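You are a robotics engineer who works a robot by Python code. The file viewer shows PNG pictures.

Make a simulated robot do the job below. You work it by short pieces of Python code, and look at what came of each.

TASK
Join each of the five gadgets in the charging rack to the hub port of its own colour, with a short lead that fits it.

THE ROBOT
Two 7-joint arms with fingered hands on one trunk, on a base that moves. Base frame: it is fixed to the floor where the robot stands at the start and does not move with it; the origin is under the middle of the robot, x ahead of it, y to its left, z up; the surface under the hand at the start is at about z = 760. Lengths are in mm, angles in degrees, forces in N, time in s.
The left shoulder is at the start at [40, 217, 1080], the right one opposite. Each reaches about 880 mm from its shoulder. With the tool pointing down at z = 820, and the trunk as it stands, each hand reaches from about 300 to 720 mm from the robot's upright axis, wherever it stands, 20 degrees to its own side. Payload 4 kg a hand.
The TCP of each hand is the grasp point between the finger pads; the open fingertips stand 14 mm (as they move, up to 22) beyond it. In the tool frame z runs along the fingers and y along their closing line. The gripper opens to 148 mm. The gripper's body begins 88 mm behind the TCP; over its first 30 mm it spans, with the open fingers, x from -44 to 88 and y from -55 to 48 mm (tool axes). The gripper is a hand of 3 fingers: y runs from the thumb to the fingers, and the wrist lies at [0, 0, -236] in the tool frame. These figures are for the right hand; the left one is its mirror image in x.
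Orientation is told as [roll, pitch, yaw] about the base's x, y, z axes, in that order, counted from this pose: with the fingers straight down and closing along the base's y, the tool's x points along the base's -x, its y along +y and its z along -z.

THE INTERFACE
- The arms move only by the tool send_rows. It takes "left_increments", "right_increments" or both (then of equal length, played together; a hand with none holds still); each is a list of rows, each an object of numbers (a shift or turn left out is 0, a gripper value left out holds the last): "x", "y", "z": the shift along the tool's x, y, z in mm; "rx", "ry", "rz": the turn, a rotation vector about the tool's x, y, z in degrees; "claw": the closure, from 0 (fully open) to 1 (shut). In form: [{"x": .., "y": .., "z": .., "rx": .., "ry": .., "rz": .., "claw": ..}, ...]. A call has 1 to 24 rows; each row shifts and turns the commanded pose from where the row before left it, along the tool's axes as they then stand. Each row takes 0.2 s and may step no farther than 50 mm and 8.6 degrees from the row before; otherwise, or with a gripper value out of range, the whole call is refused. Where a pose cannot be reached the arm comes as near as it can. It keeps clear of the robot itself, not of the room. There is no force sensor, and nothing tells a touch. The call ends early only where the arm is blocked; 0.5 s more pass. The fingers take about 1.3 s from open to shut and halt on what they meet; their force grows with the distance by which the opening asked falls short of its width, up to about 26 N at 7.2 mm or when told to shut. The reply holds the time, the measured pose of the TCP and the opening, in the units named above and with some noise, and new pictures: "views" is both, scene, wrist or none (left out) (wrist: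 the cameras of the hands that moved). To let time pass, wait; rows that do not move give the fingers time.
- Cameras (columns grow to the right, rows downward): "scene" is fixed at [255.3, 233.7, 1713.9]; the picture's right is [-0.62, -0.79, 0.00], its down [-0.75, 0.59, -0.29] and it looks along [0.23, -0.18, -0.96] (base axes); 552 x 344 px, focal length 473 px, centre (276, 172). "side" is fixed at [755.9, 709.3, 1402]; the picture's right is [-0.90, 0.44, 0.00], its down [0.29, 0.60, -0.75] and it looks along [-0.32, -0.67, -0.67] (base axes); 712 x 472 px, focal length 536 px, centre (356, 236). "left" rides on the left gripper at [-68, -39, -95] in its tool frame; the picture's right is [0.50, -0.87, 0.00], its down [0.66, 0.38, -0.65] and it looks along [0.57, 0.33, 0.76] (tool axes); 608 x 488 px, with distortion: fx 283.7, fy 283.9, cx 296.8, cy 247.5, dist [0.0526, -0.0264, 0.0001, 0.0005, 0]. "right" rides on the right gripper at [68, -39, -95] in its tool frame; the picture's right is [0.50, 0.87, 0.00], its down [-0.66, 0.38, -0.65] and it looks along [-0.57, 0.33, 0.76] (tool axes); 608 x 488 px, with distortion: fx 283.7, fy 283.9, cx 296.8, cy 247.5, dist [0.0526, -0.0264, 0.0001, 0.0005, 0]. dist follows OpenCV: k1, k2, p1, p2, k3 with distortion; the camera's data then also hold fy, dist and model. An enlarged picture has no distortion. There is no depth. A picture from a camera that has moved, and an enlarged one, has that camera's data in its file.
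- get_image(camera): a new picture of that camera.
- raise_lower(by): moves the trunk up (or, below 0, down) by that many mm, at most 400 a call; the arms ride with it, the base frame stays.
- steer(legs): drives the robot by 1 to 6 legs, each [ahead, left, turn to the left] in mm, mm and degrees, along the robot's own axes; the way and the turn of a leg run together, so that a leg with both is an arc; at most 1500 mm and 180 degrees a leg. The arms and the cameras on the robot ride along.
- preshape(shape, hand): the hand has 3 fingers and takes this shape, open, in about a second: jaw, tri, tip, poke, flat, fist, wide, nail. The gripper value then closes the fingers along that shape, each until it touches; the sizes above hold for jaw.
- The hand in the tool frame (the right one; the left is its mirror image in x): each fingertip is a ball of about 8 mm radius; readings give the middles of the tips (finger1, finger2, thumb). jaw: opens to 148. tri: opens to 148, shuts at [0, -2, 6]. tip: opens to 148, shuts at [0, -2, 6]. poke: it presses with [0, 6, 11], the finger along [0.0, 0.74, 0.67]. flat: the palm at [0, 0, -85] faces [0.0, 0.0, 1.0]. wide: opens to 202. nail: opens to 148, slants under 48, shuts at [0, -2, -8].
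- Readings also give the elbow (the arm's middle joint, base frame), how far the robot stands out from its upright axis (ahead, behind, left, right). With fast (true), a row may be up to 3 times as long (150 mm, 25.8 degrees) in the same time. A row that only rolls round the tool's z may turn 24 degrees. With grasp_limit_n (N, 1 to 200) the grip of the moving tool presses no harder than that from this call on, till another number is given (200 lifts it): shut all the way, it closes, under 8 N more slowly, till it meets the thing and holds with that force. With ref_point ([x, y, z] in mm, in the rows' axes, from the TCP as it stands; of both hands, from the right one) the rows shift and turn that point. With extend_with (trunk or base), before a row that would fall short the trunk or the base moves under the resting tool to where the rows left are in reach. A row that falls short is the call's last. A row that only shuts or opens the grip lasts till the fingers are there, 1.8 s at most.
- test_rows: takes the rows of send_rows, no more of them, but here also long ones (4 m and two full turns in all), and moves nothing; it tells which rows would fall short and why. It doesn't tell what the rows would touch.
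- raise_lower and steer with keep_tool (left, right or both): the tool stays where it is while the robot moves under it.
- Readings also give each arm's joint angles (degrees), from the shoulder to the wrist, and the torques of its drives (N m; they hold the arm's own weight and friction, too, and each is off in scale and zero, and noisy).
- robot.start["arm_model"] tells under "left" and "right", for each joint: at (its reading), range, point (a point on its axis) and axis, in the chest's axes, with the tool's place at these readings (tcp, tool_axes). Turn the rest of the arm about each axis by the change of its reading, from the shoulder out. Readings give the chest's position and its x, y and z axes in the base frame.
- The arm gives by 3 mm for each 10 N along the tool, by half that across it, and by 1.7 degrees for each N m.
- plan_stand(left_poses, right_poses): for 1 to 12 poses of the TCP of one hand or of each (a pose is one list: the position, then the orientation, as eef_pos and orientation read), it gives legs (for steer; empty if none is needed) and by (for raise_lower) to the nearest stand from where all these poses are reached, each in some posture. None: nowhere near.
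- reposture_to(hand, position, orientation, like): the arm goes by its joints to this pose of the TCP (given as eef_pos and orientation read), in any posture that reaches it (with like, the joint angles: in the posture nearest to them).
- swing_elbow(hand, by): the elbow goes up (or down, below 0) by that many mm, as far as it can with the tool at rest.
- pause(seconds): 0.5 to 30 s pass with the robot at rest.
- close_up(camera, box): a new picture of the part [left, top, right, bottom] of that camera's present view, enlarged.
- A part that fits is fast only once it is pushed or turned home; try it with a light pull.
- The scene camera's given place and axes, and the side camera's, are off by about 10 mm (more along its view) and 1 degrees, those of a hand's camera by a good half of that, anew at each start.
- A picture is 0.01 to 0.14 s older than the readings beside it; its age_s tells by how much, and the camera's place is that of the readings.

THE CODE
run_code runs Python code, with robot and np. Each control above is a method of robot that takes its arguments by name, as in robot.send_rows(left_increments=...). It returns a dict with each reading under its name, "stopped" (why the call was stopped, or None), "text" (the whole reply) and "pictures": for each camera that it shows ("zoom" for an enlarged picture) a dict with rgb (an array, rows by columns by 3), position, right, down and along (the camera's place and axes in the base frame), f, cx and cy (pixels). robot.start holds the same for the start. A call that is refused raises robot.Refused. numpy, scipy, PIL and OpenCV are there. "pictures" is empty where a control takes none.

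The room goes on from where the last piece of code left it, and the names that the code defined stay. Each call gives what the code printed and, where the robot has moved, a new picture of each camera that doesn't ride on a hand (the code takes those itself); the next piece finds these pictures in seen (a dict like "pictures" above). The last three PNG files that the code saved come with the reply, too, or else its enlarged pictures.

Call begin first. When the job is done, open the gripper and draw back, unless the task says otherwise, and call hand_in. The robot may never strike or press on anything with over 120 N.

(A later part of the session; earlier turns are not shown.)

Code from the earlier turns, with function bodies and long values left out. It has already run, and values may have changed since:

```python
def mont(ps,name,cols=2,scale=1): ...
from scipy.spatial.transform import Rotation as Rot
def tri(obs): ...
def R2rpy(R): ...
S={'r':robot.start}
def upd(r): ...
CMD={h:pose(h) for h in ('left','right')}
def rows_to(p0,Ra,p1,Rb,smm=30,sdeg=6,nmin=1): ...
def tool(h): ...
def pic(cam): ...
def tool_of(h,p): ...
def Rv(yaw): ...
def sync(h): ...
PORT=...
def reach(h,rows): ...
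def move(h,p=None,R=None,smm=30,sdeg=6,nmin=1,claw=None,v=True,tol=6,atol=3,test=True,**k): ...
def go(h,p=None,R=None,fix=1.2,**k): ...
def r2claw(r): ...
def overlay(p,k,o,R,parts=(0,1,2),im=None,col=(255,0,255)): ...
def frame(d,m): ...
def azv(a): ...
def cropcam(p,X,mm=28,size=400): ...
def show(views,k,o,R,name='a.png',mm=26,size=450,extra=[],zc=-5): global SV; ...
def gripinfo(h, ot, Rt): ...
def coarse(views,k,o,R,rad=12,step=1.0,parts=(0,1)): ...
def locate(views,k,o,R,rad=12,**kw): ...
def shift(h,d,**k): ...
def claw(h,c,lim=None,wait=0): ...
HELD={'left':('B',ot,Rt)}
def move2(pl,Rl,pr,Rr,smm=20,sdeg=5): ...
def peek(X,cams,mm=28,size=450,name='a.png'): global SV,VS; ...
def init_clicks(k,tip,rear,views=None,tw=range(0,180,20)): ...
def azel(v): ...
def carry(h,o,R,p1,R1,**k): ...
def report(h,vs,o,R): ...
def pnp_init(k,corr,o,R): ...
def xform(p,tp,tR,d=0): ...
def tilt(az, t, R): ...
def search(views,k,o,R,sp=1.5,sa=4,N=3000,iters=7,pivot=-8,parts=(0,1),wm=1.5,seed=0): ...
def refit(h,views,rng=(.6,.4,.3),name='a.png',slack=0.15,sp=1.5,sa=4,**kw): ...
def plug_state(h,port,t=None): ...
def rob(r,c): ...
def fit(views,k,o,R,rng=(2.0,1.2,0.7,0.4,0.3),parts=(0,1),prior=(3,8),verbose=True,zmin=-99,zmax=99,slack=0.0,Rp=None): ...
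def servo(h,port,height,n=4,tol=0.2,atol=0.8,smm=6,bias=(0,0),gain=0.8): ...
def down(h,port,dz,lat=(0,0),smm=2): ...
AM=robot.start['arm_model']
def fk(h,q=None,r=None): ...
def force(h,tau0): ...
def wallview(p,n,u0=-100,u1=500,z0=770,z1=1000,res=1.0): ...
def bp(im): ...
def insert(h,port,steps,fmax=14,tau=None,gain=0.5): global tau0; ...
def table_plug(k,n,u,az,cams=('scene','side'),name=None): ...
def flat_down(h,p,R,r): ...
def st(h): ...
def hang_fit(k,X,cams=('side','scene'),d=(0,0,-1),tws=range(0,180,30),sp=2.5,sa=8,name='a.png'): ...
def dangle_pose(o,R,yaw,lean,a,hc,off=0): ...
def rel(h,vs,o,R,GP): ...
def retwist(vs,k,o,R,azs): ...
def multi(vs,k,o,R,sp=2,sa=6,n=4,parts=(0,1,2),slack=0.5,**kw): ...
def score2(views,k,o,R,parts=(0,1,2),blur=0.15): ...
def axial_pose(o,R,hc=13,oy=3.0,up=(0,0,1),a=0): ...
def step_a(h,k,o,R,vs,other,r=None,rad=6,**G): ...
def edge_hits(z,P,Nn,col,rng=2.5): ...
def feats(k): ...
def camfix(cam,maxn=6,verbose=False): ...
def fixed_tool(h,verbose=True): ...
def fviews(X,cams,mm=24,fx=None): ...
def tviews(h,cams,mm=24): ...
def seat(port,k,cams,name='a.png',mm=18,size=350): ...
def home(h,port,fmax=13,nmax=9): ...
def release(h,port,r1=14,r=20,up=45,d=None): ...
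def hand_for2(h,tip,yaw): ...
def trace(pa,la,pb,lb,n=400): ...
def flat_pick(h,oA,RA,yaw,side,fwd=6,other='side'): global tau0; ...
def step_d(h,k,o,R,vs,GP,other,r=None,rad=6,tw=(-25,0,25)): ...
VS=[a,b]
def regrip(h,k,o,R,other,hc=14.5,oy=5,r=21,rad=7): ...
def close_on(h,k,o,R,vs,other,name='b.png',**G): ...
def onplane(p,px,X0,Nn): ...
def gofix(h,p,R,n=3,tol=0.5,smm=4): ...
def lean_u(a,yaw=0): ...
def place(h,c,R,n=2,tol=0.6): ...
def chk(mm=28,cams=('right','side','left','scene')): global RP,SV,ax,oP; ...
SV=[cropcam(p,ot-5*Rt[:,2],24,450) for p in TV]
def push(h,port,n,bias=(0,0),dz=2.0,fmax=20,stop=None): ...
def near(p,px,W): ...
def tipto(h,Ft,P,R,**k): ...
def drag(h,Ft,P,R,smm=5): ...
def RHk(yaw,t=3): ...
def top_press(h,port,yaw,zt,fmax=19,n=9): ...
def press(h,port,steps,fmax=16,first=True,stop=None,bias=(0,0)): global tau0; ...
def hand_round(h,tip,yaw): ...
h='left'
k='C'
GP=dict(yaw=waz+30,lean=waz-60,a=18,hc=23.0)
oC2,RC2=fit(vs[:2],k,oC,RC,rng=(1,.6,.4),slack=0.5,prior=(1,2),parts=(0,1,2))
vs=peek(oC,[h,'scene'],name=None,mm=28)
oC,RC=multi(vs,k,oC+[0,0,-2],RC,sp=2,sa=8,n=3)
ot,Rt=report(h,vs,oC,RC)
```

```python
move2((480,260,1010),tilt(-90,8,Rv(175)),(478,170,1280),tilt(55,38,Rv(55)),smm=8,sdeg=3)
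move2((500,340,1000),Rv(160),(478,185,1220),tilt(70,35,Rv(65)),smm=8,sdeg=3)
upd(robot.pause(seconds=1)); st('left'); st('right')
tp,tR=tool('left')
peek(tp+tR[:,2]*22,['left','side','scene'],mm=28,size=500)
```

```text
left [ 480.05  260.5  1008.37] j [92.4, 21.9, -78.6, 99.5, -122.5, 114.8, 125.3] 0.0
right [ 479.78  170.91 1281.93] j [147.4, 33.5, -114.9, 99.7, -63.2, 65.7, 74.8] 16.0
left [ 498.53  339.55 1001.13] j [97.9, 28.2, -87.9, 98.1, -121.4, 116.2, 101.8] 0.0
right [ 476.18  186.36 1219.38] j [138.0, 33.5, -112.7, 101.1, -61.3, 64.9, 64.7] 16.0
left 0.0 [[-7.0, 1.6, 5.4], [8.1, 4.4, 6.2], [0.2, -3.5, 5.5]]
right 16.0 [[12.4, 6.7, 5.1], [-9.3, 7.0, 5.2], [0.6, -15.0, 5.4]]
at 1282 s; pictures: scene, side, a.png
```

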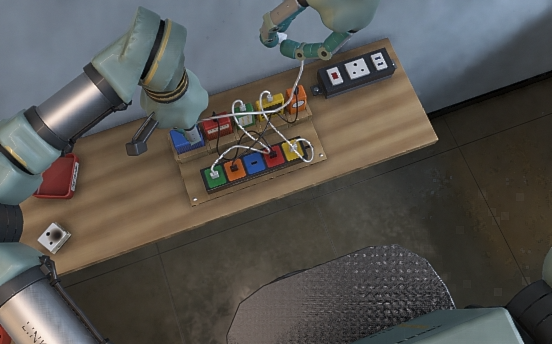

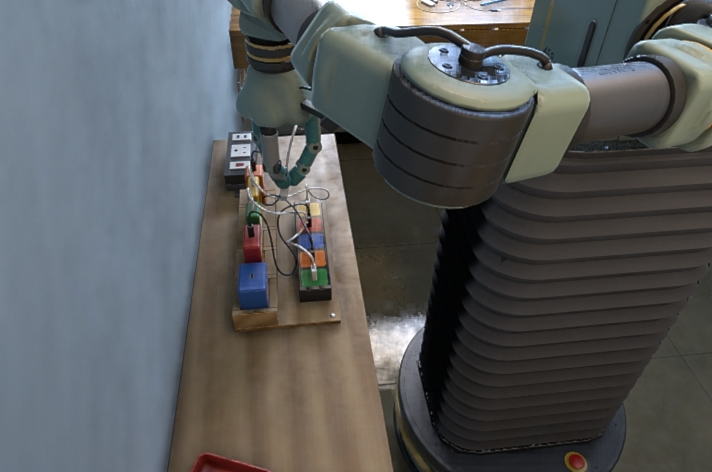

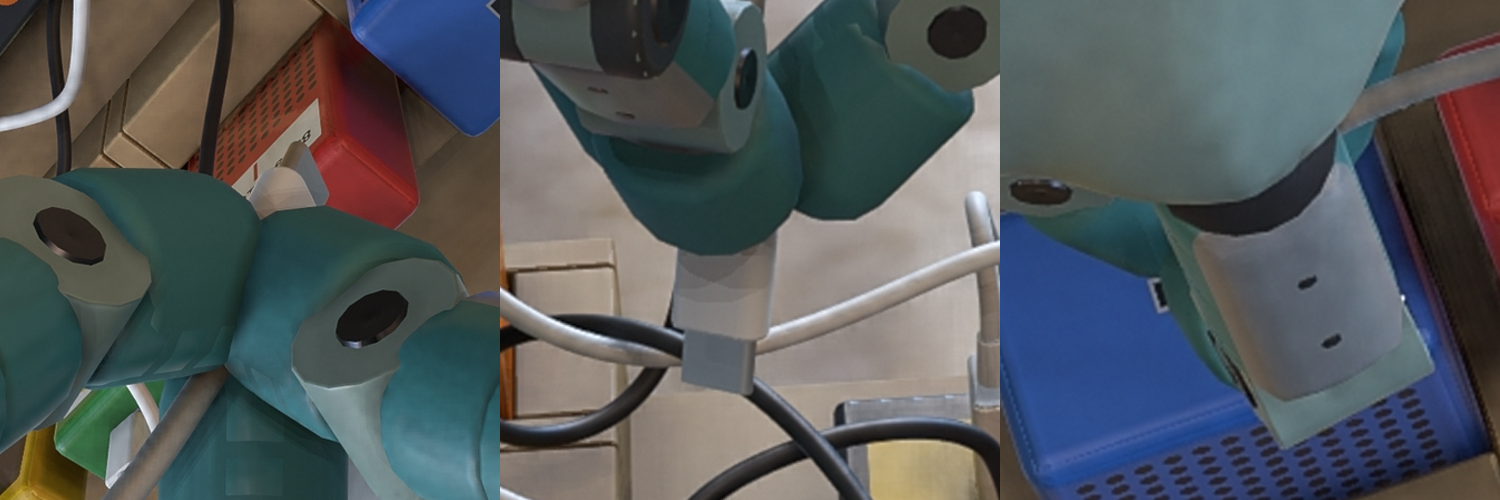

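```python
def intoolviews(h,cams,mm=28):
    k,ot,Rt=HELD[h]; tp,tR=tool(h); vs=peek(tp+tR@(ot-Rt[:,2]*3),cams,mm=mm,name=None); tp,tR=tool_of(h,vs[0]); return [xform(q,tp,tR) for q in vs]
Xt,er=tri([(SV[0],307,165),(SV[1],217,388)]); print(Xt,er)
d=tR@np.array([0,-0.3,0.95]); d/=np.linalg.norm(d)
R=frame(d,tR@Rot.from_rotvec([0,0,np.radians(-60)]).as_matrix()@np.array([1,0,0.])); 
c=[]
for t in range(0,180,30):
    oo,RR=multi(VS[:2],k,Xt-7*d,frame(d,azv(t)),sp=1,sa=7,n=1,parts=(0,1)); c.append((score2(VS[:2],k,oo,RR,(0,1)),oo,RR))
_,oC,RC=max(c,key=lambda c:c[0]); ot,Rt=report(h,VS,oC,RC); HELD[h]=(k,ot,Rt); print(Rt[:,2],azel(Rt[:,1]))
a=[overlay(cropcam(p,oC,22,400),k,oC,RC) for p in VS[:2]]
go(h,(500,340,1000),Rv(115),smm=8,sdeg=4); upd(robot.pause(seconds=2))
TV=intoolviews(h,['left','side']); 
ot2,Rt2=multi(TV,k,ot,Rt,sp=1,sa=7,n=2,parts=(0,1)); print(ot2,Rt2[:,2],azel(Rt2[:,1]))
mont(a+[overlay(cropcam(p,ot2,22,400),k,ot2,Rt2) for p in TV],'a.png',cols=4)
```

```text
[502.8  345.71 964.22] [0.71, 0.71]
[0.64]
[2.53]
[2.25]
[1.96]
[1.91]
[1.89]
o [502.28 345.56 973.03] d [ 69.2 -69.6] m [54.  19.8] | tool [ 1.53 -6.81 28.19] rot [ 10.19 -23.76 133.62] | tips mid [  1.1    0.35 -23.75]
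[ 0.01 -0.35  0.94] [-73.7 -19.6]
left at [ 498.35  339.58 1000.84] err [-1.65 -0.42  0.84] [-0.06 -0.34  0.16] j [101.5, 28.4, -93.2, 98.6, -115.9, 110.2, 59.5]
[2.27, 2.17]
[ 1.8  -4.89 30.29] [ 0.04 -0.32  0.95] [-82.2 -18.7]
at 1289 s; pictures: scene, side, a.png
```

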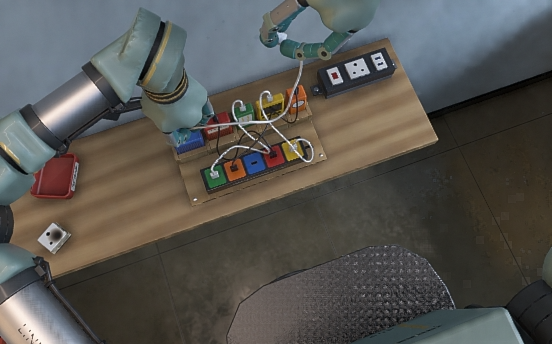

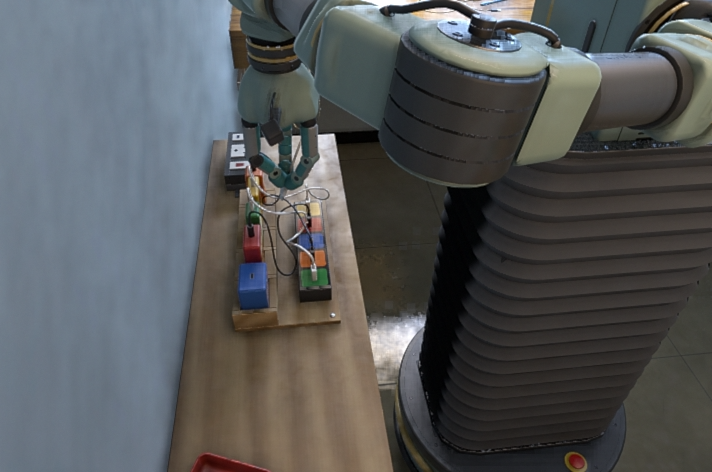

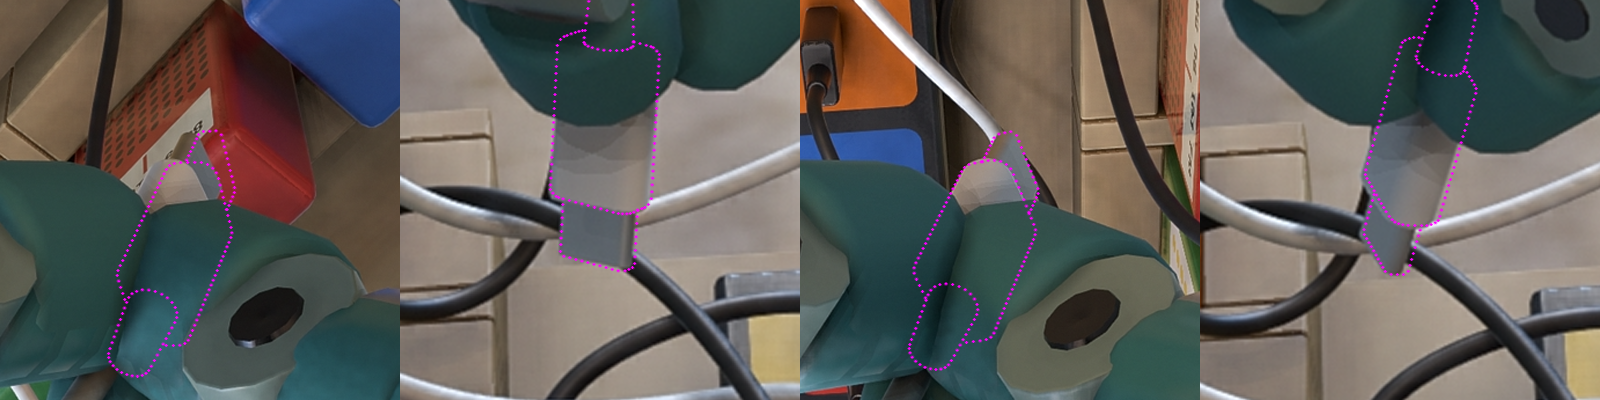

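```python
HELD[h]=(k,ot2,Rt2)
move2((485,330,1110),Rv(130),(472,120,1170),tilt(85,38,Rv(45)),smm=12,sdeg=4)
move2((475,300,1220),Rv(140),(468,110,1090),tilt(90,38,Rv(30)),smm=12,sdeg=4)
move2((470,272,1296),Rv(150),(468,185,1045),tilt(92,45,Rv(20)),smm=12,sdeg=4)
st('left');st('right')
mont([pic('side'),pic('scene'),pic('left'),pic('right')],'a.png')
```

```text
left [ 484.83  329.22 1111.26] j [113.1, 25.7, -90.4, 93.0, -110.7, 121.9, 66.7] 0.0
right [ 473.33  117.55 1170.47] j [133.5, 43.1, -118.0, 100.9, -54.2, 69.3, 68.0] 16.0
left [ 475.75  300.8  1219.32] j [125.5, 18.2, -92.0, 78.2, -107.1, 132.8, 65.2] 0.0
right [ 466.25  110.14 1090.36] j [127.4, 45.4, -122.8, 106.4, -53.5, 60.4, 82.3] 16.0
left [ 468.72  273.84 1295.4 ] j [134.7, 9.3, -97.7, 61.4, -106.1, 142.2, 60.7] 0.0
right [ 467.76  184.63 1045.34] j [118.6, 38.6, -122.2, 108.2, -46.4, 42.9, 95.9] 15.9
left 0.0 [[-8.5, 1.1, 6.1], [8.1, 4.4, 6.2], [-0.1, -2.9, 4.6]]
right 15.9 [[7.7, 9.3, 4.7], [-7.6, 6.6, 4.4], [0.0, -15.2, 5.0]]
at 1297 s; pictures: scene, side, a.png
```

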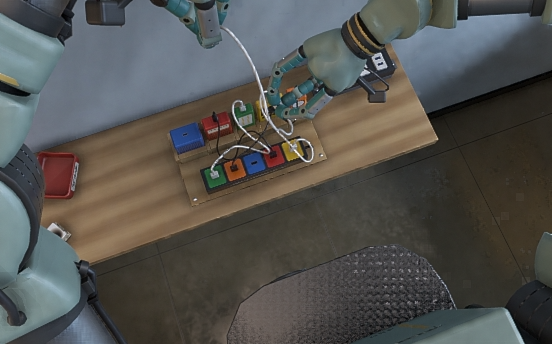

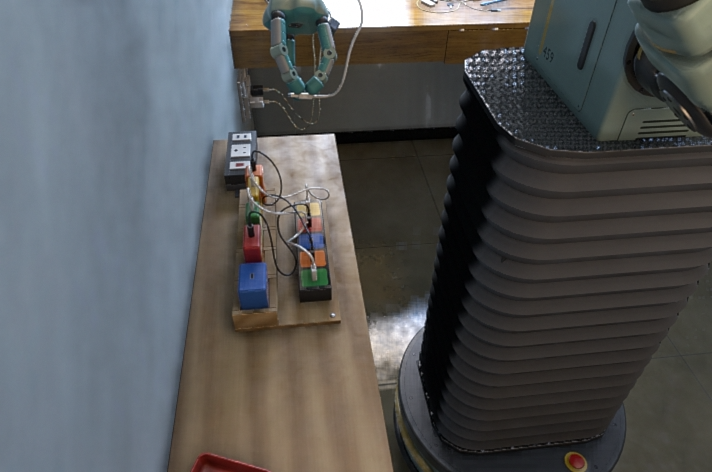

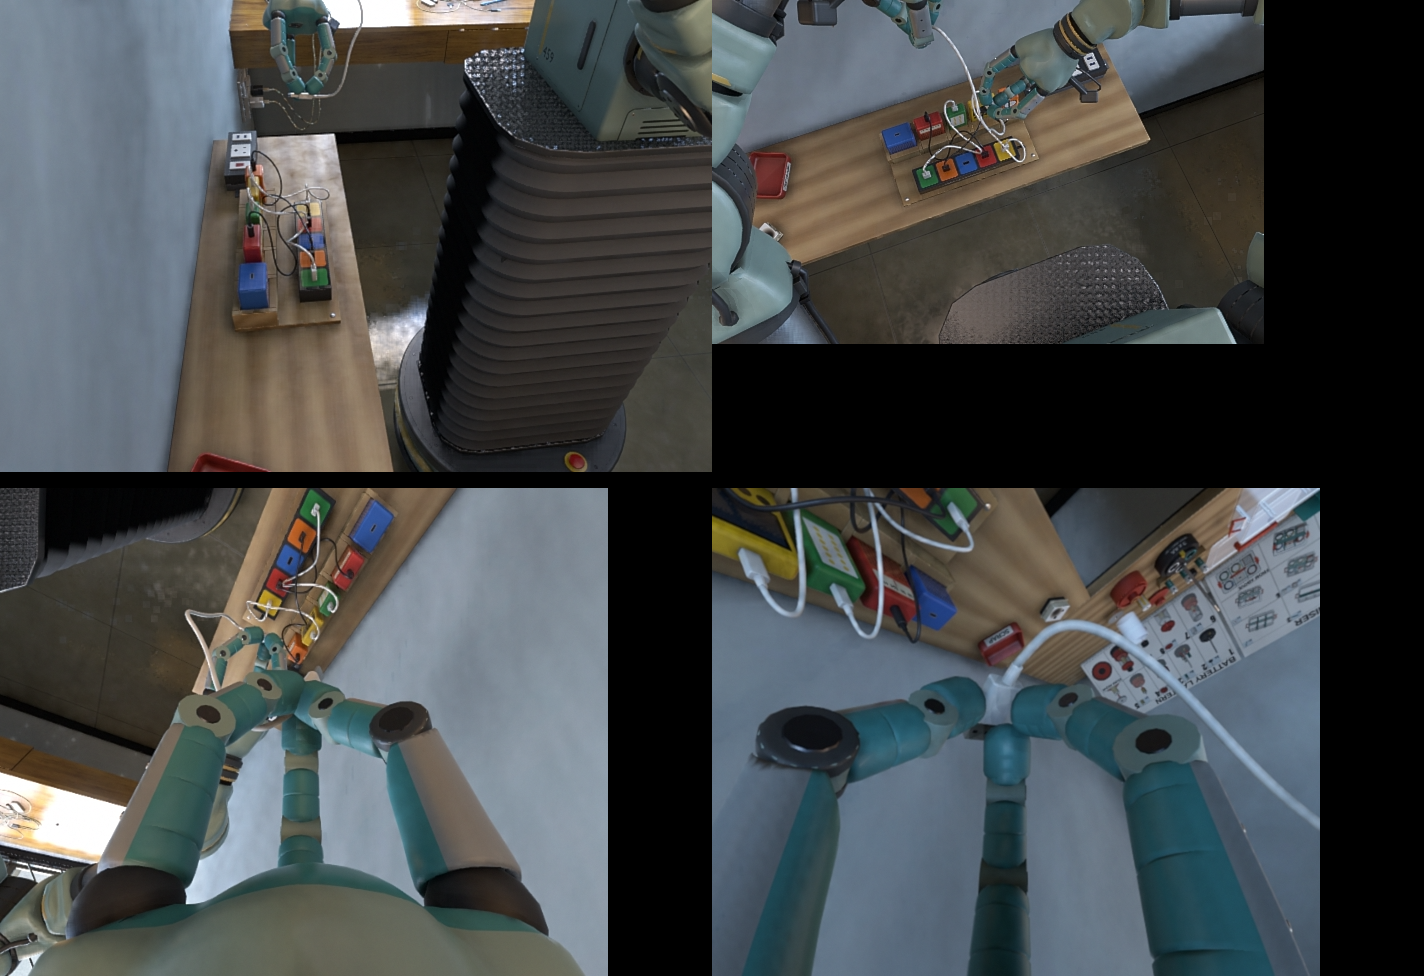

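```python
move2((470,272,1300),Rv(150),(475,215,1020),tilt(92,48,Rv(20)),smm=10,sdeg=4)
claw('right',r2claw(40),20,wait=3)
sync('right'); move('right',CMD['right'][0]+[0,-65,35],smm=10,v=False)
go('right',(465,85,1060),tilt(90,55,Rv(0)))
upd(robot.pause(seconds=4)); st('left')
mont([pic('side'),pic('scene'),pic('left'),pic('right')],'a.png')
```

```text
left [ 473.11  270.66 1298.86] j [135.4, 7.9, -99.5, 58.6, -106.0, 143.6, 57.8] 0.0
right [ 476.78  216.12 1019.35] j [111.9, 35.6, -119.7, 105.9, -44.5, 37.8, 95.2] 15.9
right width 63.5 [[34.4, 19.1, 6.3], [-34.4, 19.1, 5.2], [-0.1, -39.6, 5.3]]
right at [ 464.81   85.54 1059.69] err [-0.19  0.54 -0.31] [ 0.19 -0.25 -0.07] j [116.0, 56.4, -120.8, 106.9, -40.3, 53.6, 93.7]
left 0.0 [[-8.5, 1.1, 6.1], [8.1, 4.4, 6.2], [-0.1, -2.9, 4.6]]
at 1308 s; pictures: scene, side, a.png
```

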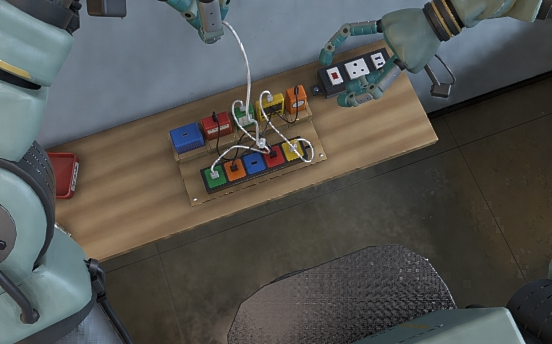

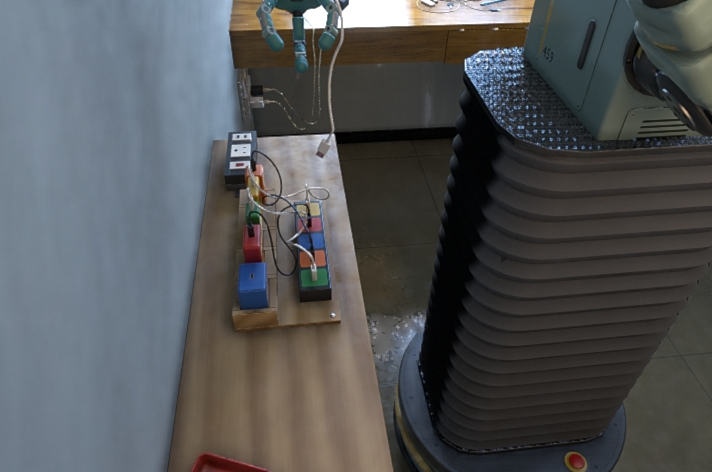

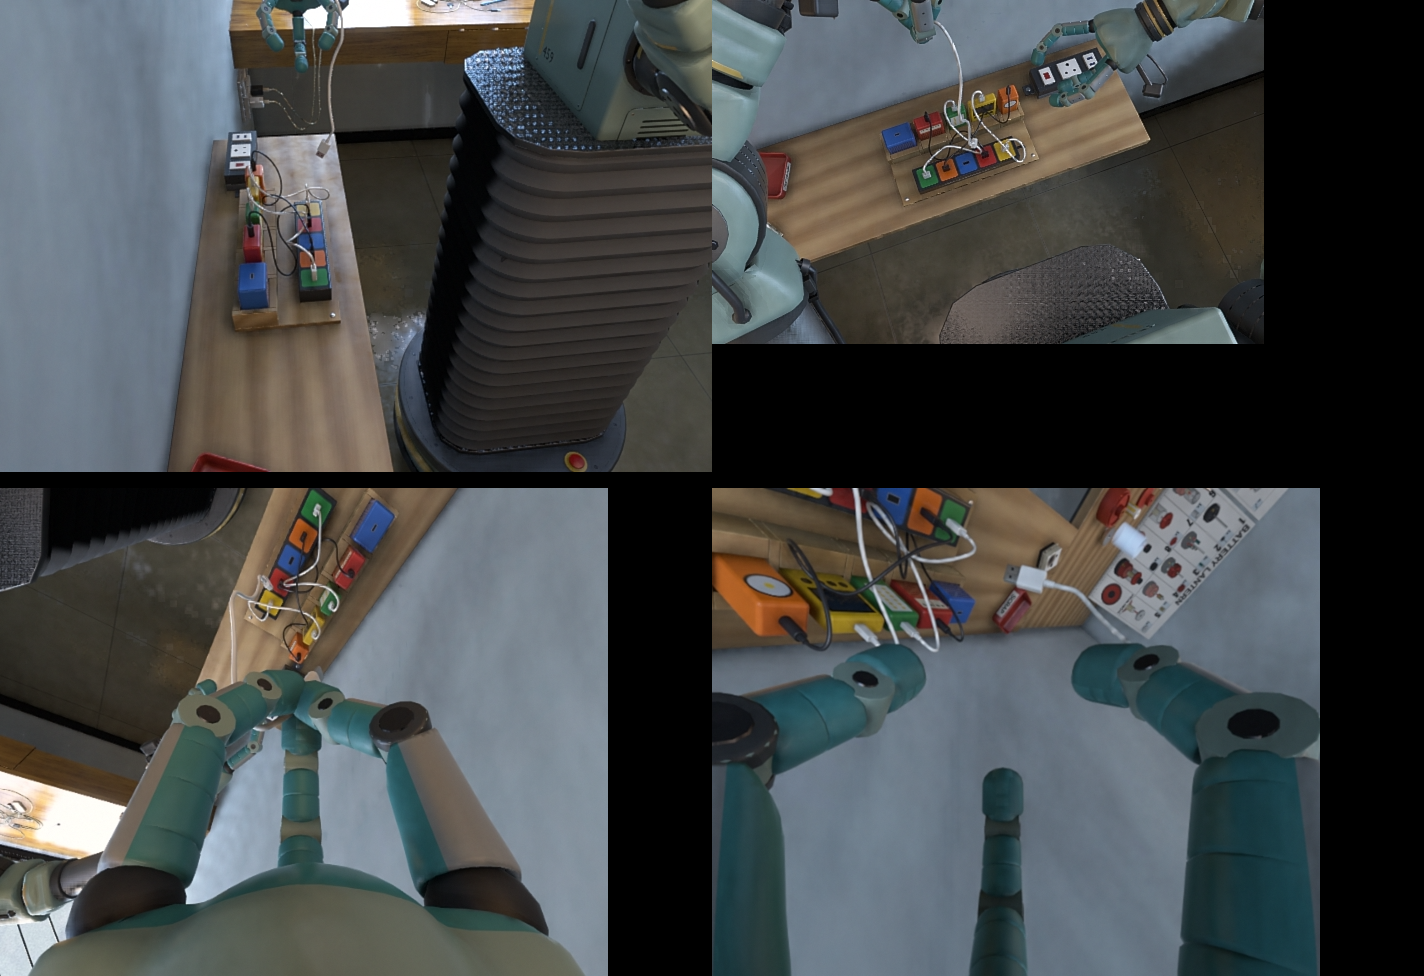

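```python
pr=pic('right'); pc=pic('scene'); ps=pic('side')
XA,er=tri([(ps,324,147),(pr,1030-712,578-488),(pc,261,142)]); print(XA,er)
peek(XA,['right','side','scene','left'],mm=32,size=450,name=None); mont(SV,'a.png',cols=4)
```

```text
[442.17 231.08 970.16] [0.81, 1.17, 1.69]
at 1308 s; pictures: a.png
```

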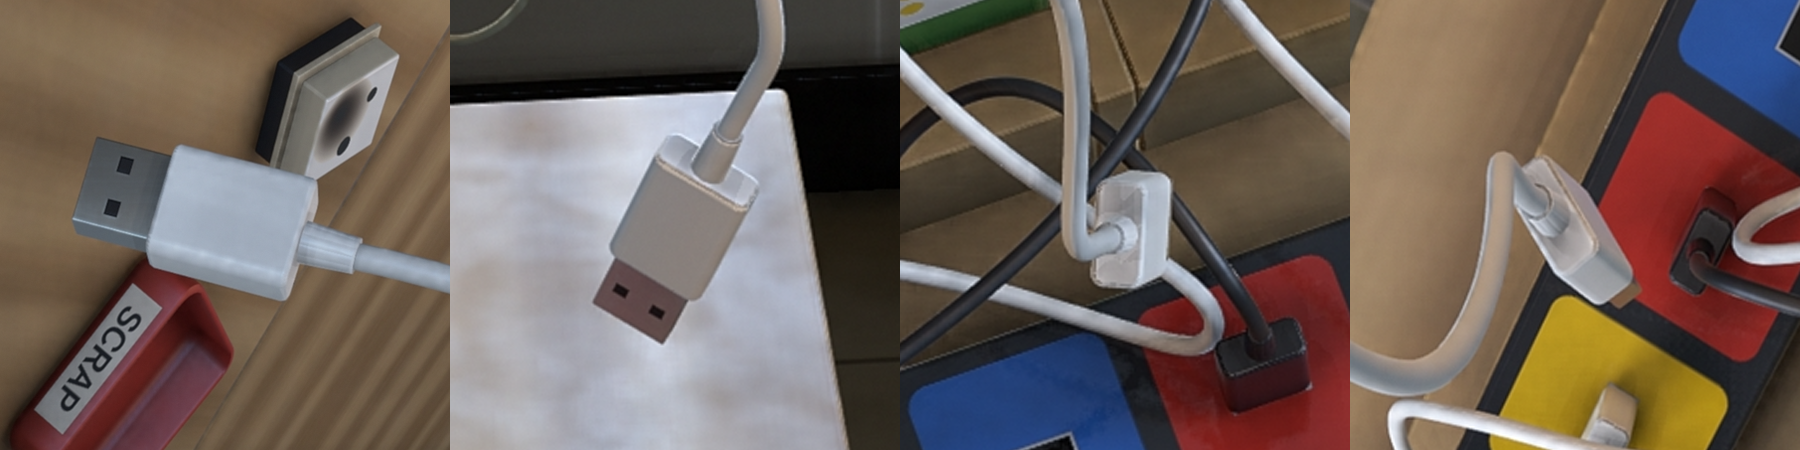

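```python
h='right'; k='A'
oA,RA=init_clicks('A',{0:(85,185),1:(180,317)},{0:(303,240),1:(258,172),2:(222,235)})
oA,RA=multi(VS,k,oA,RA,n=2,sp=1,sa=6); print(oA,'d',azel(RA[:,2]),'m',azel(RA[:,1]),'w',azel(RA[:,0])); SV=[cropcam(p,oA-5*RA[:,2],26,420) for p in VS]; mont([overlay(q,k,oA,RA) for q in SV],'a.png',cols=4)
```

```text
[448.75 224.94 951.03] [0.07, 0.07] [437.46 233.21 980.31] [0.34, 0.3, 0.31] 32.45541587650274
[(np.float64(9.5), 40), (np.float64(9.3), 60), (np.float64(9.1), 80), (np.float64(5.2), 120)]
fit n [109, 164, 121, 119] inl [0.94, 0.85, 0.78, 0.88] sd [0.08 0.35 0.2  0.25 0.17 0.39] moved [0.08 0.02 0.03] [-0.92  0.08  0.51] ('off', [[-0.5, -0.1, 0.0], [-0.4, 0.1, -0.1], [0.6, -0.3, 0.1]])
[5.96, 5.94]
[444.67 227.9  962.29] d [-38.3 -64.7] m [63.1 -5.4] w [155.6 -24.7]
at 1308 s; pictures: a.png
```

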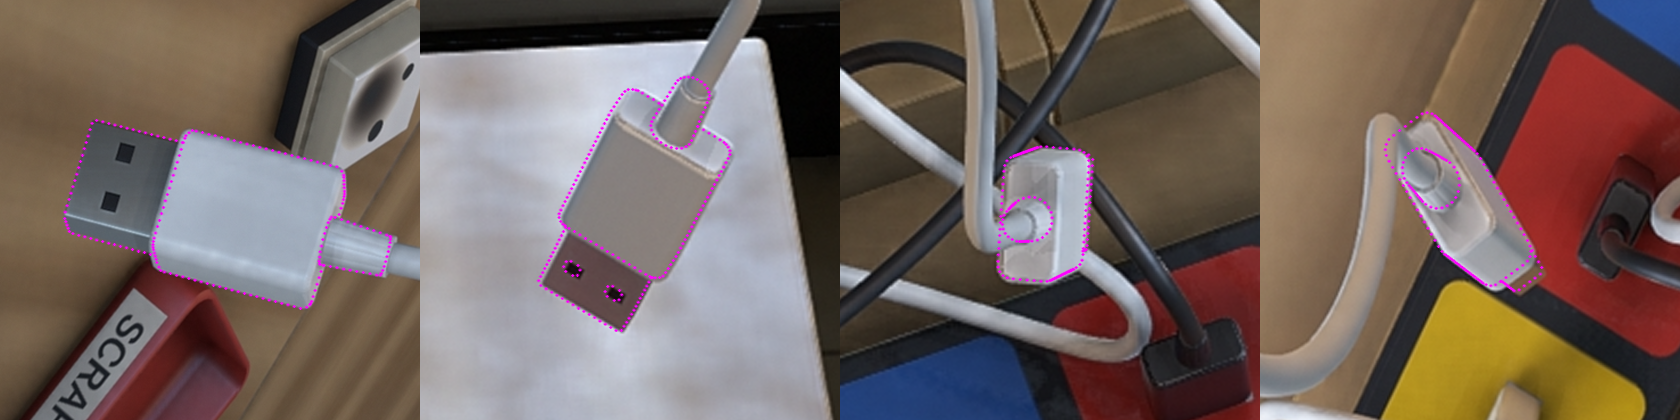

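```python
print(AM['left']['range'],AM['right']['range'])
oA,RA=carry('left',oA,RA,(425,272,1310),Rv(248),smm=6,sdeg=3)
upd(robot.pause(seconds=5)); print(oA,azel(RA[:,2])); st('left')
peek(oA,['right','side','scene','left'],mm=45,size=440,name=None); mont(SV,'a.png',cols=4)
```

```text
[[-66.0, 170.0], [-23.0, 147.0], [-147.0, 147.0], [2.0, 144.0], [-164.0, 164.0], [-164.0, 164.0], [-172.0, 172.0]] [[-66.0, 170.0], [-23.0, 147.0], [-147.0, 147.0], [2.0, 144.0], [-164.0, 164.0], [-164.0, 164.0], [-172.0, 172.0]]
left at [ 425.35  272.57 1310.28] err [0.35 0.57 0.28] [-0.15  0.18 -0.39] j [133.0, 12.3, -85.5, 69.6, -116.6, 153.0, 161.1]
[471.14 250.3  973.63] [ 59.2 -64.7]
left 0.0 [[-8.5, 1.1, 6.1], [8.1, 4.4, 6.2], [-0.1, -2.9, 4.6]]
at 1322 s; pictures: scene, side, a.png
```

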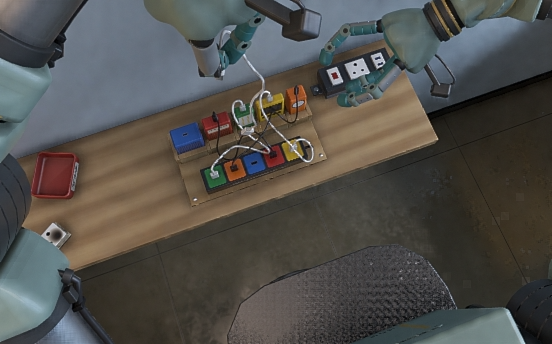

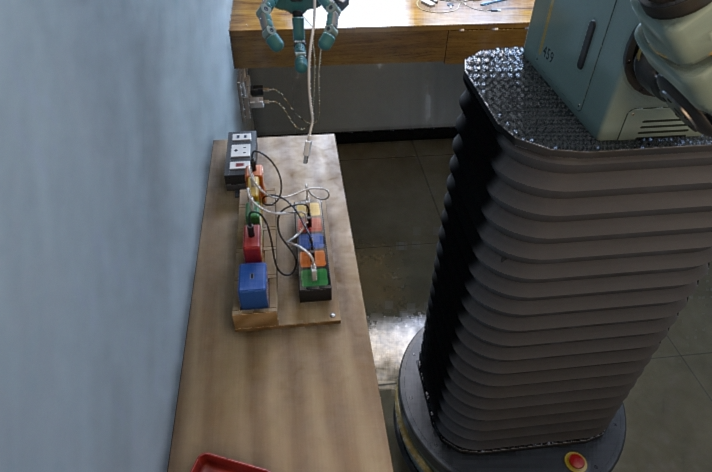

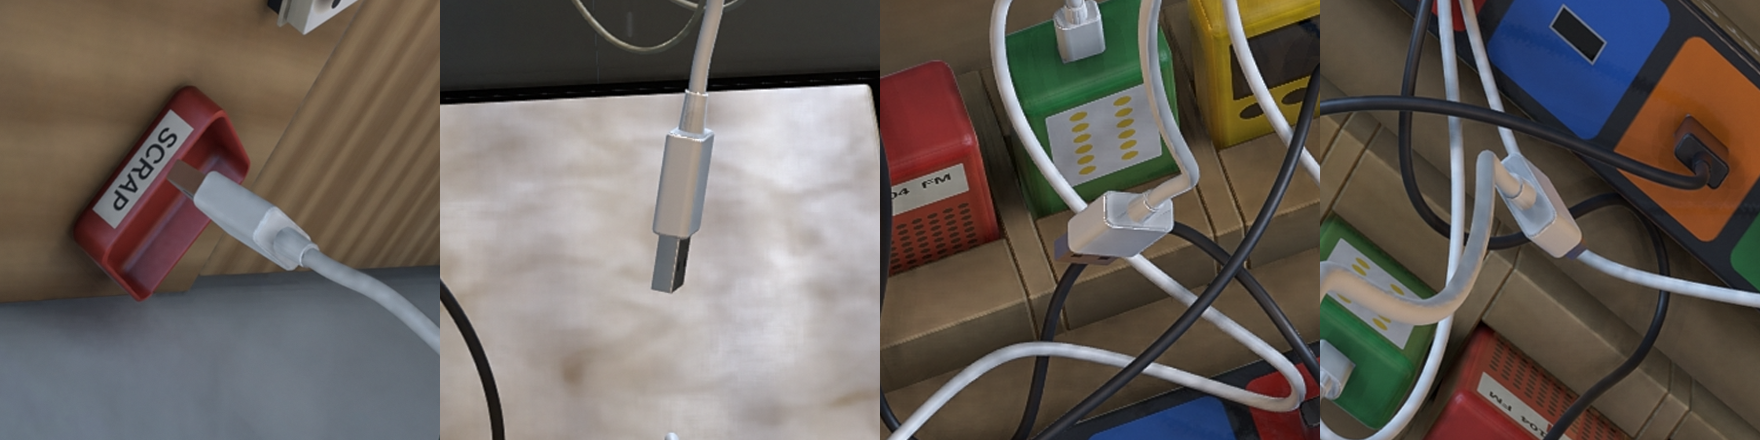

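```python
oA=coarse(VS,k,oA,RA,10); oA,RA=multi(VS,k,oA,RA,n=3,sp=1.5,sa=8); print(oA,'d',azel(RA[:,2]),'m',azel(RA[:,1]),'w',azel(RA[:,0]))
SV=[cropcam(p,oA-5*RA[:,2],26,420) for p in VS]; mont([overlay(q,k,oA,RA) for q in SV],'a.png',cols=4)
G=dict(hc=15.5,oy=5)
pg,Rg=axial_pose(oA,RA,**G); print(pg,Rg,R2rpy(Rg),'cam',pg+Rg@[68,-39,-95],'wrist',pg-236*Rg[:,2])
lean=azel(-Rg[:,2])[0]; so=pg+azv(lean)*45+[0,0,20]
sync(h); print(reach(h,rows_to(*CMD[h],so,Rg,1e4,1e3,12)+rows_to(so,Rg,pg,Rg,1e4,1e3,3)))
```

```text
coarse [-3.  1. -2.] 7.1
[4.51, 4.51, 4.49]
[468.43 250.92 971.92] d [ 60.  -65.3] m [162.4  -5.6] w [-105.1  -24. ]
[462.74 238.73 989.43] [[-0.95  0.24  0.21]
 [ 0.3   0.88  0.36]
 [-0.1   0.41 -0.91]] [ 24.09  -5.63 -17.64] cam [ 369.1   190.46 1053.23] wrist [ 413.42  153.34 1203.84]
(True, 'every row is in reach')
at 1322 s; pictures: scene, side, a.png
```

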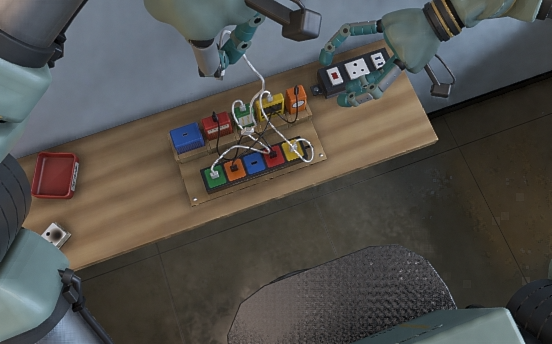

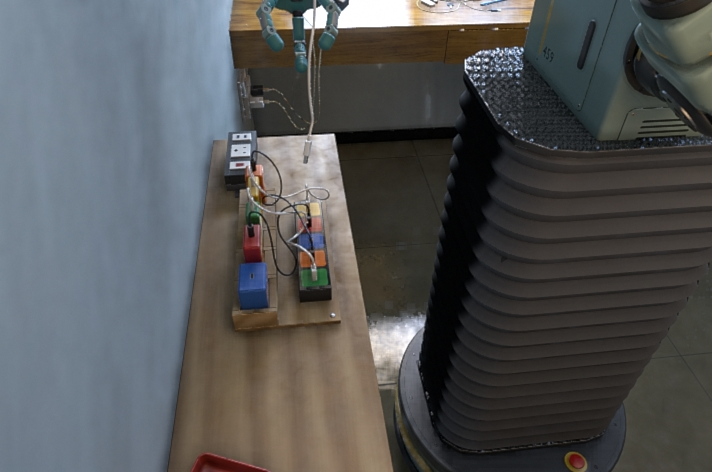

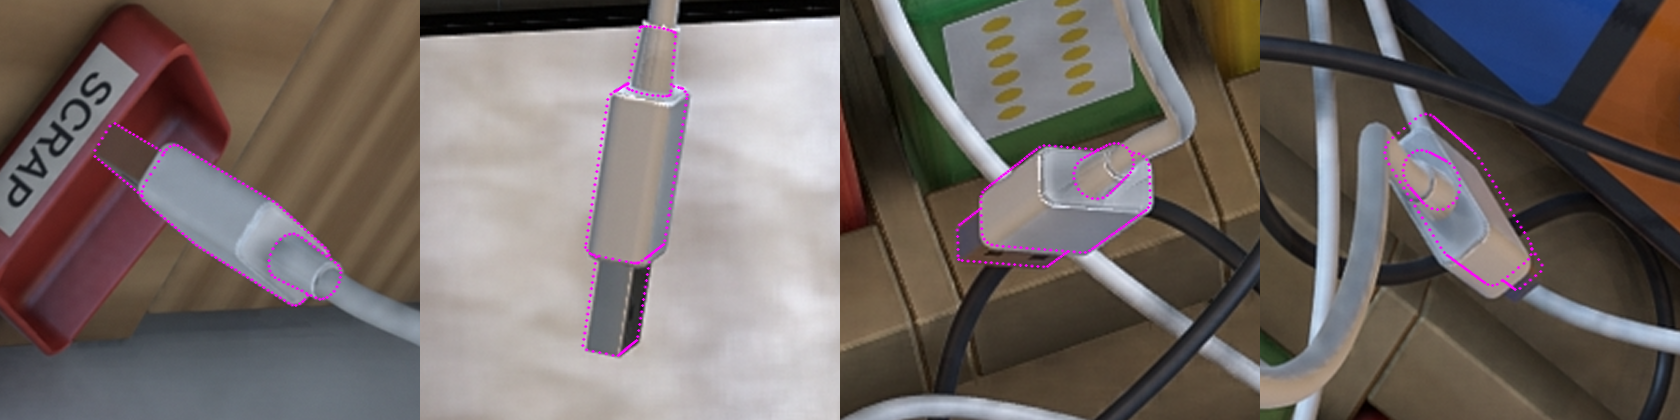

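```python
claw(h,r2claw(36))
go(h,so+[0,-50,15],Rg,fix=5,v=False); go(h,so,Rg,smm=12)
upd(robot.pause(seconds=1.5))
vs=peek(oA,[h,'side','scene'],name=None,mm=30)
oA,RA=locate(vs,k,oA,RA,rad=5,slack=0.7); oA,RA=multi(vs,k,oA,RA,n=2,sp=1); print(oA,azel(RA[:,2]),azel(RA[:,0]))
oA,RA,vs=step_a(h,k,oA,RA,vs,['side'],r=22,**G)
```

```text
right width 53.8 [[30.9, 18.0, 6.4], [-30.9, 17.2, 6.5], [0.1, -36.1, 5.5]]
right at [ 440.22  199.36 1009.48] err [-0.03 -0.39  0.06] [0.19 0.39 0.32] j [141.0, 11.8, -146.3, 123.1, -61.3, 16.3, 173.3]
coarse [0. 3. 0.] 7.7
fit n [168, 130, 132] inl [0.8, 0.84, 0.7] sd [0.29 0.25 0.26 0.21 0.21 0.32] moved [ 0.53  0.77 -0.09] [ 1.   -0.19  1.21] ('off', [[-0.1, -0.0, 0.0], [-0.1, -0.3, -0.0]])
[6.15, 6.1]
[468.81 254.55 972.  ] [ 62.6 -64.6] [-104.   -24.8]
coarse [0. 0. 2.] 6.9
fit n [142, 98] inl [0.77, 0.84] sd [0.33 0.21 0.28 0.24 0.32 0.45] moved [ 1.26  0.8  -1.2 ] [ 0.39 -0.84  1.6 ] ('off', [[-0.7, -0.0, 0.1]])
[4.43, 4.34]
goal in tool axes [-0.75  2.68  0.76] [-1.12  1.46 -2.18]
at 1335 s; pictures: scene, side, a.png
```

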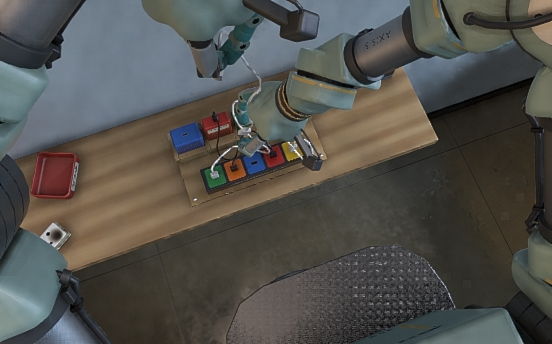

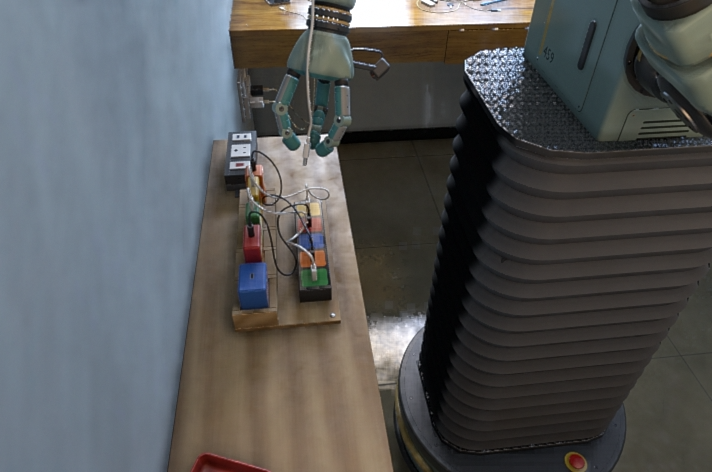

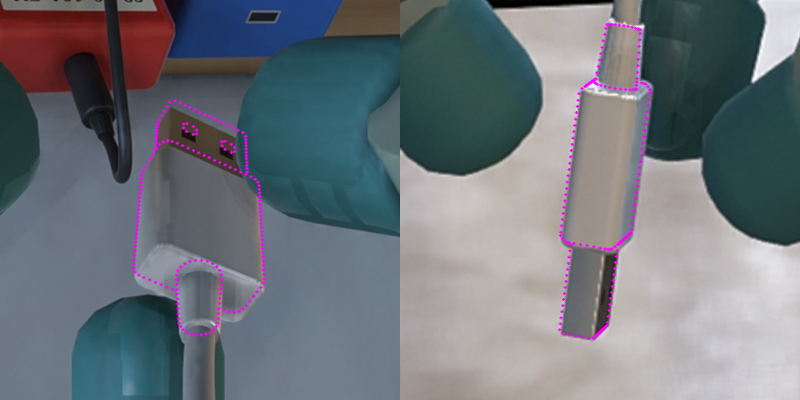

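```python
print(S['r']['right_joint angles'])
oA,RA,vs=step_a(h,k,oA,RA,vs,['side'],rad=4,**G)
oA,RA=close_on(h,k,oA,RA,vs,['side'],name='b.png',**G); st('left')
```

```text
[137.0, 4.0, -146.5, 116.8, -57.4, 11.8, 174.2]
coarse [1. 3. 0.] 8.1
fit n [156, 132] inl [0.85, 0.65] sd [0.32 0.23 0.29 0.22 0.33 0.38] moved [-0.26 -0.53  0.39] [-0.49 -0.38  0.12] ('off', [[0.2, -0.1, 0.1]])
[5.63, 5.47]
goal in tool axes [-2.95  2.06 -0.04] [0.93 0.22 0.  ]
right width 1.4 [[7.4, 2.2, 6.0], [-10.6, 4.2, 6.8], [0.5, -7.8, 4.9]]
right width 1.8 [[7.4, 2.2, 6.0], [-10.5, 4.8, 6.3], [-0.1, -6.4, 5.6]]
[3.55, 2.31, 2.29]
o [473.82 257.9  972.84] d [ 59.2 -67.1] m [172.5  -9.5] | tool [-0.4   5.24 20.16] rot [  4.14   0.09 -37.63] | tips mid [  6.07  -0.16 -13.8 ]
[[  2.97   7.96 -14.08]
 [  2.74 -10.12 -13.58]
 [ 12.49   1.67 -13.74]] [-0.02 -0.07  1.  ]
left 0.0 [[-8.5, 1.1, 6.1], [6.9, 3.8, 6.2], [-0.1, -2.9, 4.6]]
at 1341 s; pictures: scene, side, a.png, b.png
```

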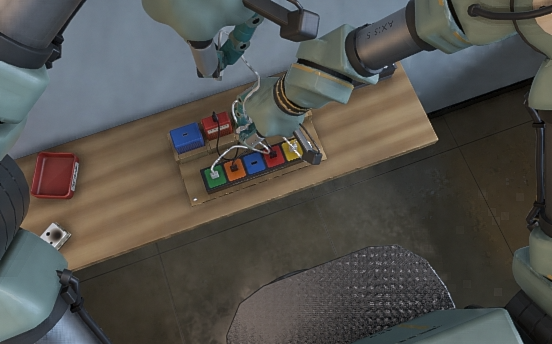

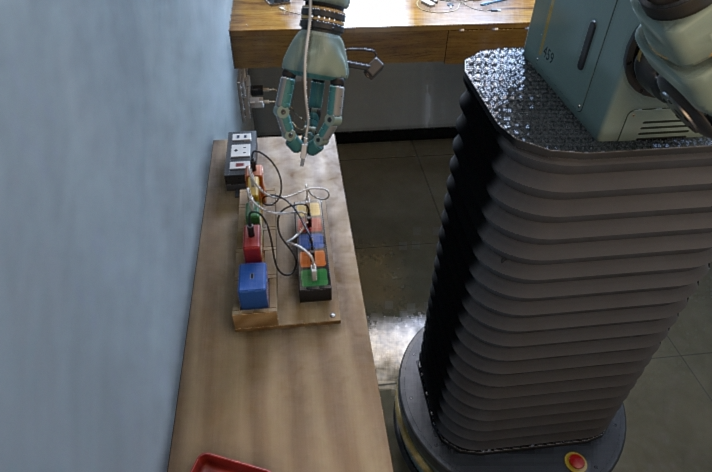

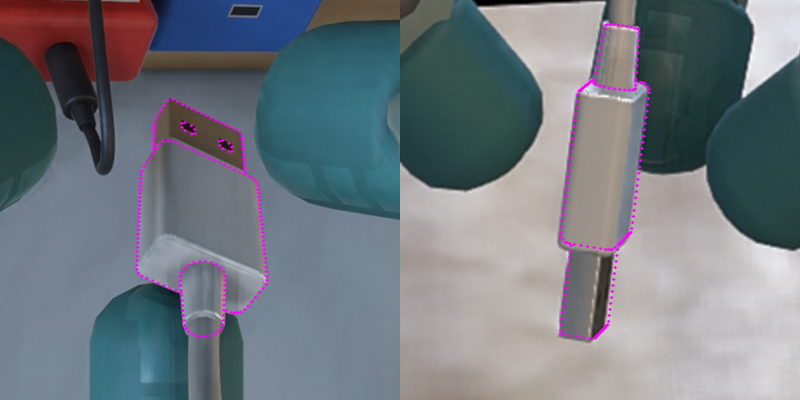

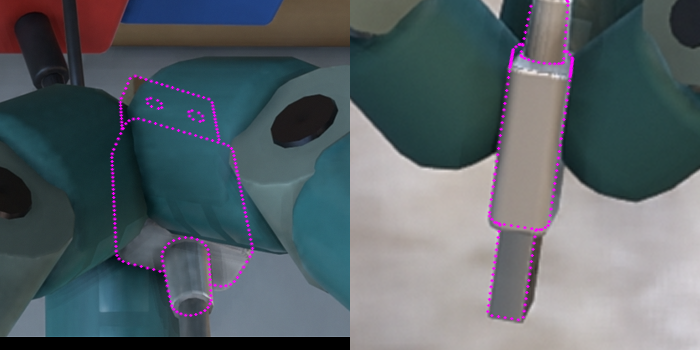

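```python
move2((450,340,1205),Rv(190),(470,236,990),tilt(80,10,Rv(-3)),smm=14,sdeg=4)
move2((460,405,1085),tilt(-75,15,Rv(140)),(468,238,975),Rv(3),smm=14,sdeg=4)
p,R=hand_for2('right',PORT['hb']+[0,0,60],0); print(p,R2rpy(R))
move2((430,440,1005),tilt(-72,35,Rv(138)),p+[0,0,45],R,smm=14,sdeg=4)
move2((415,445,950),tilt(-72,46,Rv(138)),p,R,smm=14,sdeg=4)
st('left');st('right')
TV=tviews('right',['right','side','left'],mm=26); k,ot,Rt=HELD['right']
ot,Rt=multi(TV,k,ot,Rt,sp=0.8,sa=4,n=3,slack=0.2); print(ot,Rt[:,2],azel(Rt[:,1])); HELD['right']=(k,ot,Rt); show(TV,k,ot,Rt,mm=22,size=480,zc=-4)
mont([pic('left'),pic('right')],'b.png')
```

```text
left [ 448.91  340.52 1208.08] j [122.9, 25.6, -86.7, 89.8, -110.9, 135.7, 118.7] 0.0
right [468.72 236.47 991.65] j [131.1, 3.9, -137.7, 101.6, -52.8, 46.4, 139.6] 1.9
left [ 459.58  404.13 1082.87] j [103.7, 47.2, -80.5, 109.5, -107.0, 109.5, 80.0] 0.0
right [467.96 236.98 973.92] j [126.2, 0.2, -133.1, 95.9, -64.9, 61.1, 137.2] 1.6
[467.24 236.74 888.43] [ 3.88  1.23 -7.61]
left [ 429.7   438.16 1004.79] j [80.7, 67.9, -70.9, 123.4, -99.7, 79.7, 79.2] 0.0
right [467.11 237.06 934.14] j [122.0, 1.5, -135.5, 97.6, -64.5, 52.4, 149.9] 0.8
left [417.14 444.38 949.4 ] j [64.3, 75.6, -70.1, 124.3, -89.8, 56.2, 71.6] 0.0
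right [467.53 235.36 886.98] j [117.3, -0.4, -138.6, 97.0, -66.8, 47.0, 154.1] 0.8
left 0.0 [[-6.8, 1.2, 5.9], [6.2, 2.9, 5.8], [0.8, -2.0, 3.8]]
right 0.8 [[8.2, 3.4, 6.1], [-10.5, 4.8, 6.3], [-0.1, -6.0, 5.2]]
right fix [-0.51  0.82  0.96  0.01 -0.03  0.01] ['hr', 'hb', 'hy', 'ho', 'hg', 'gb'] 392 sd [0.1  0.08 0.06]
left fix [-0.    0.93  0.22 -0.09  0.03  0.01] ['gb', 'hg', 'ho', 'hb', 'hr', 'hy'] 371 sd [0.17 0.17 0.18]
[3.23, 3.18, 2.98]
[-1.57  6.87 21.87] [-0.04 -0.05  1.  ] [-5.   1.9]
at 1353 s; pictures: scene, side, a.png, b.png
```

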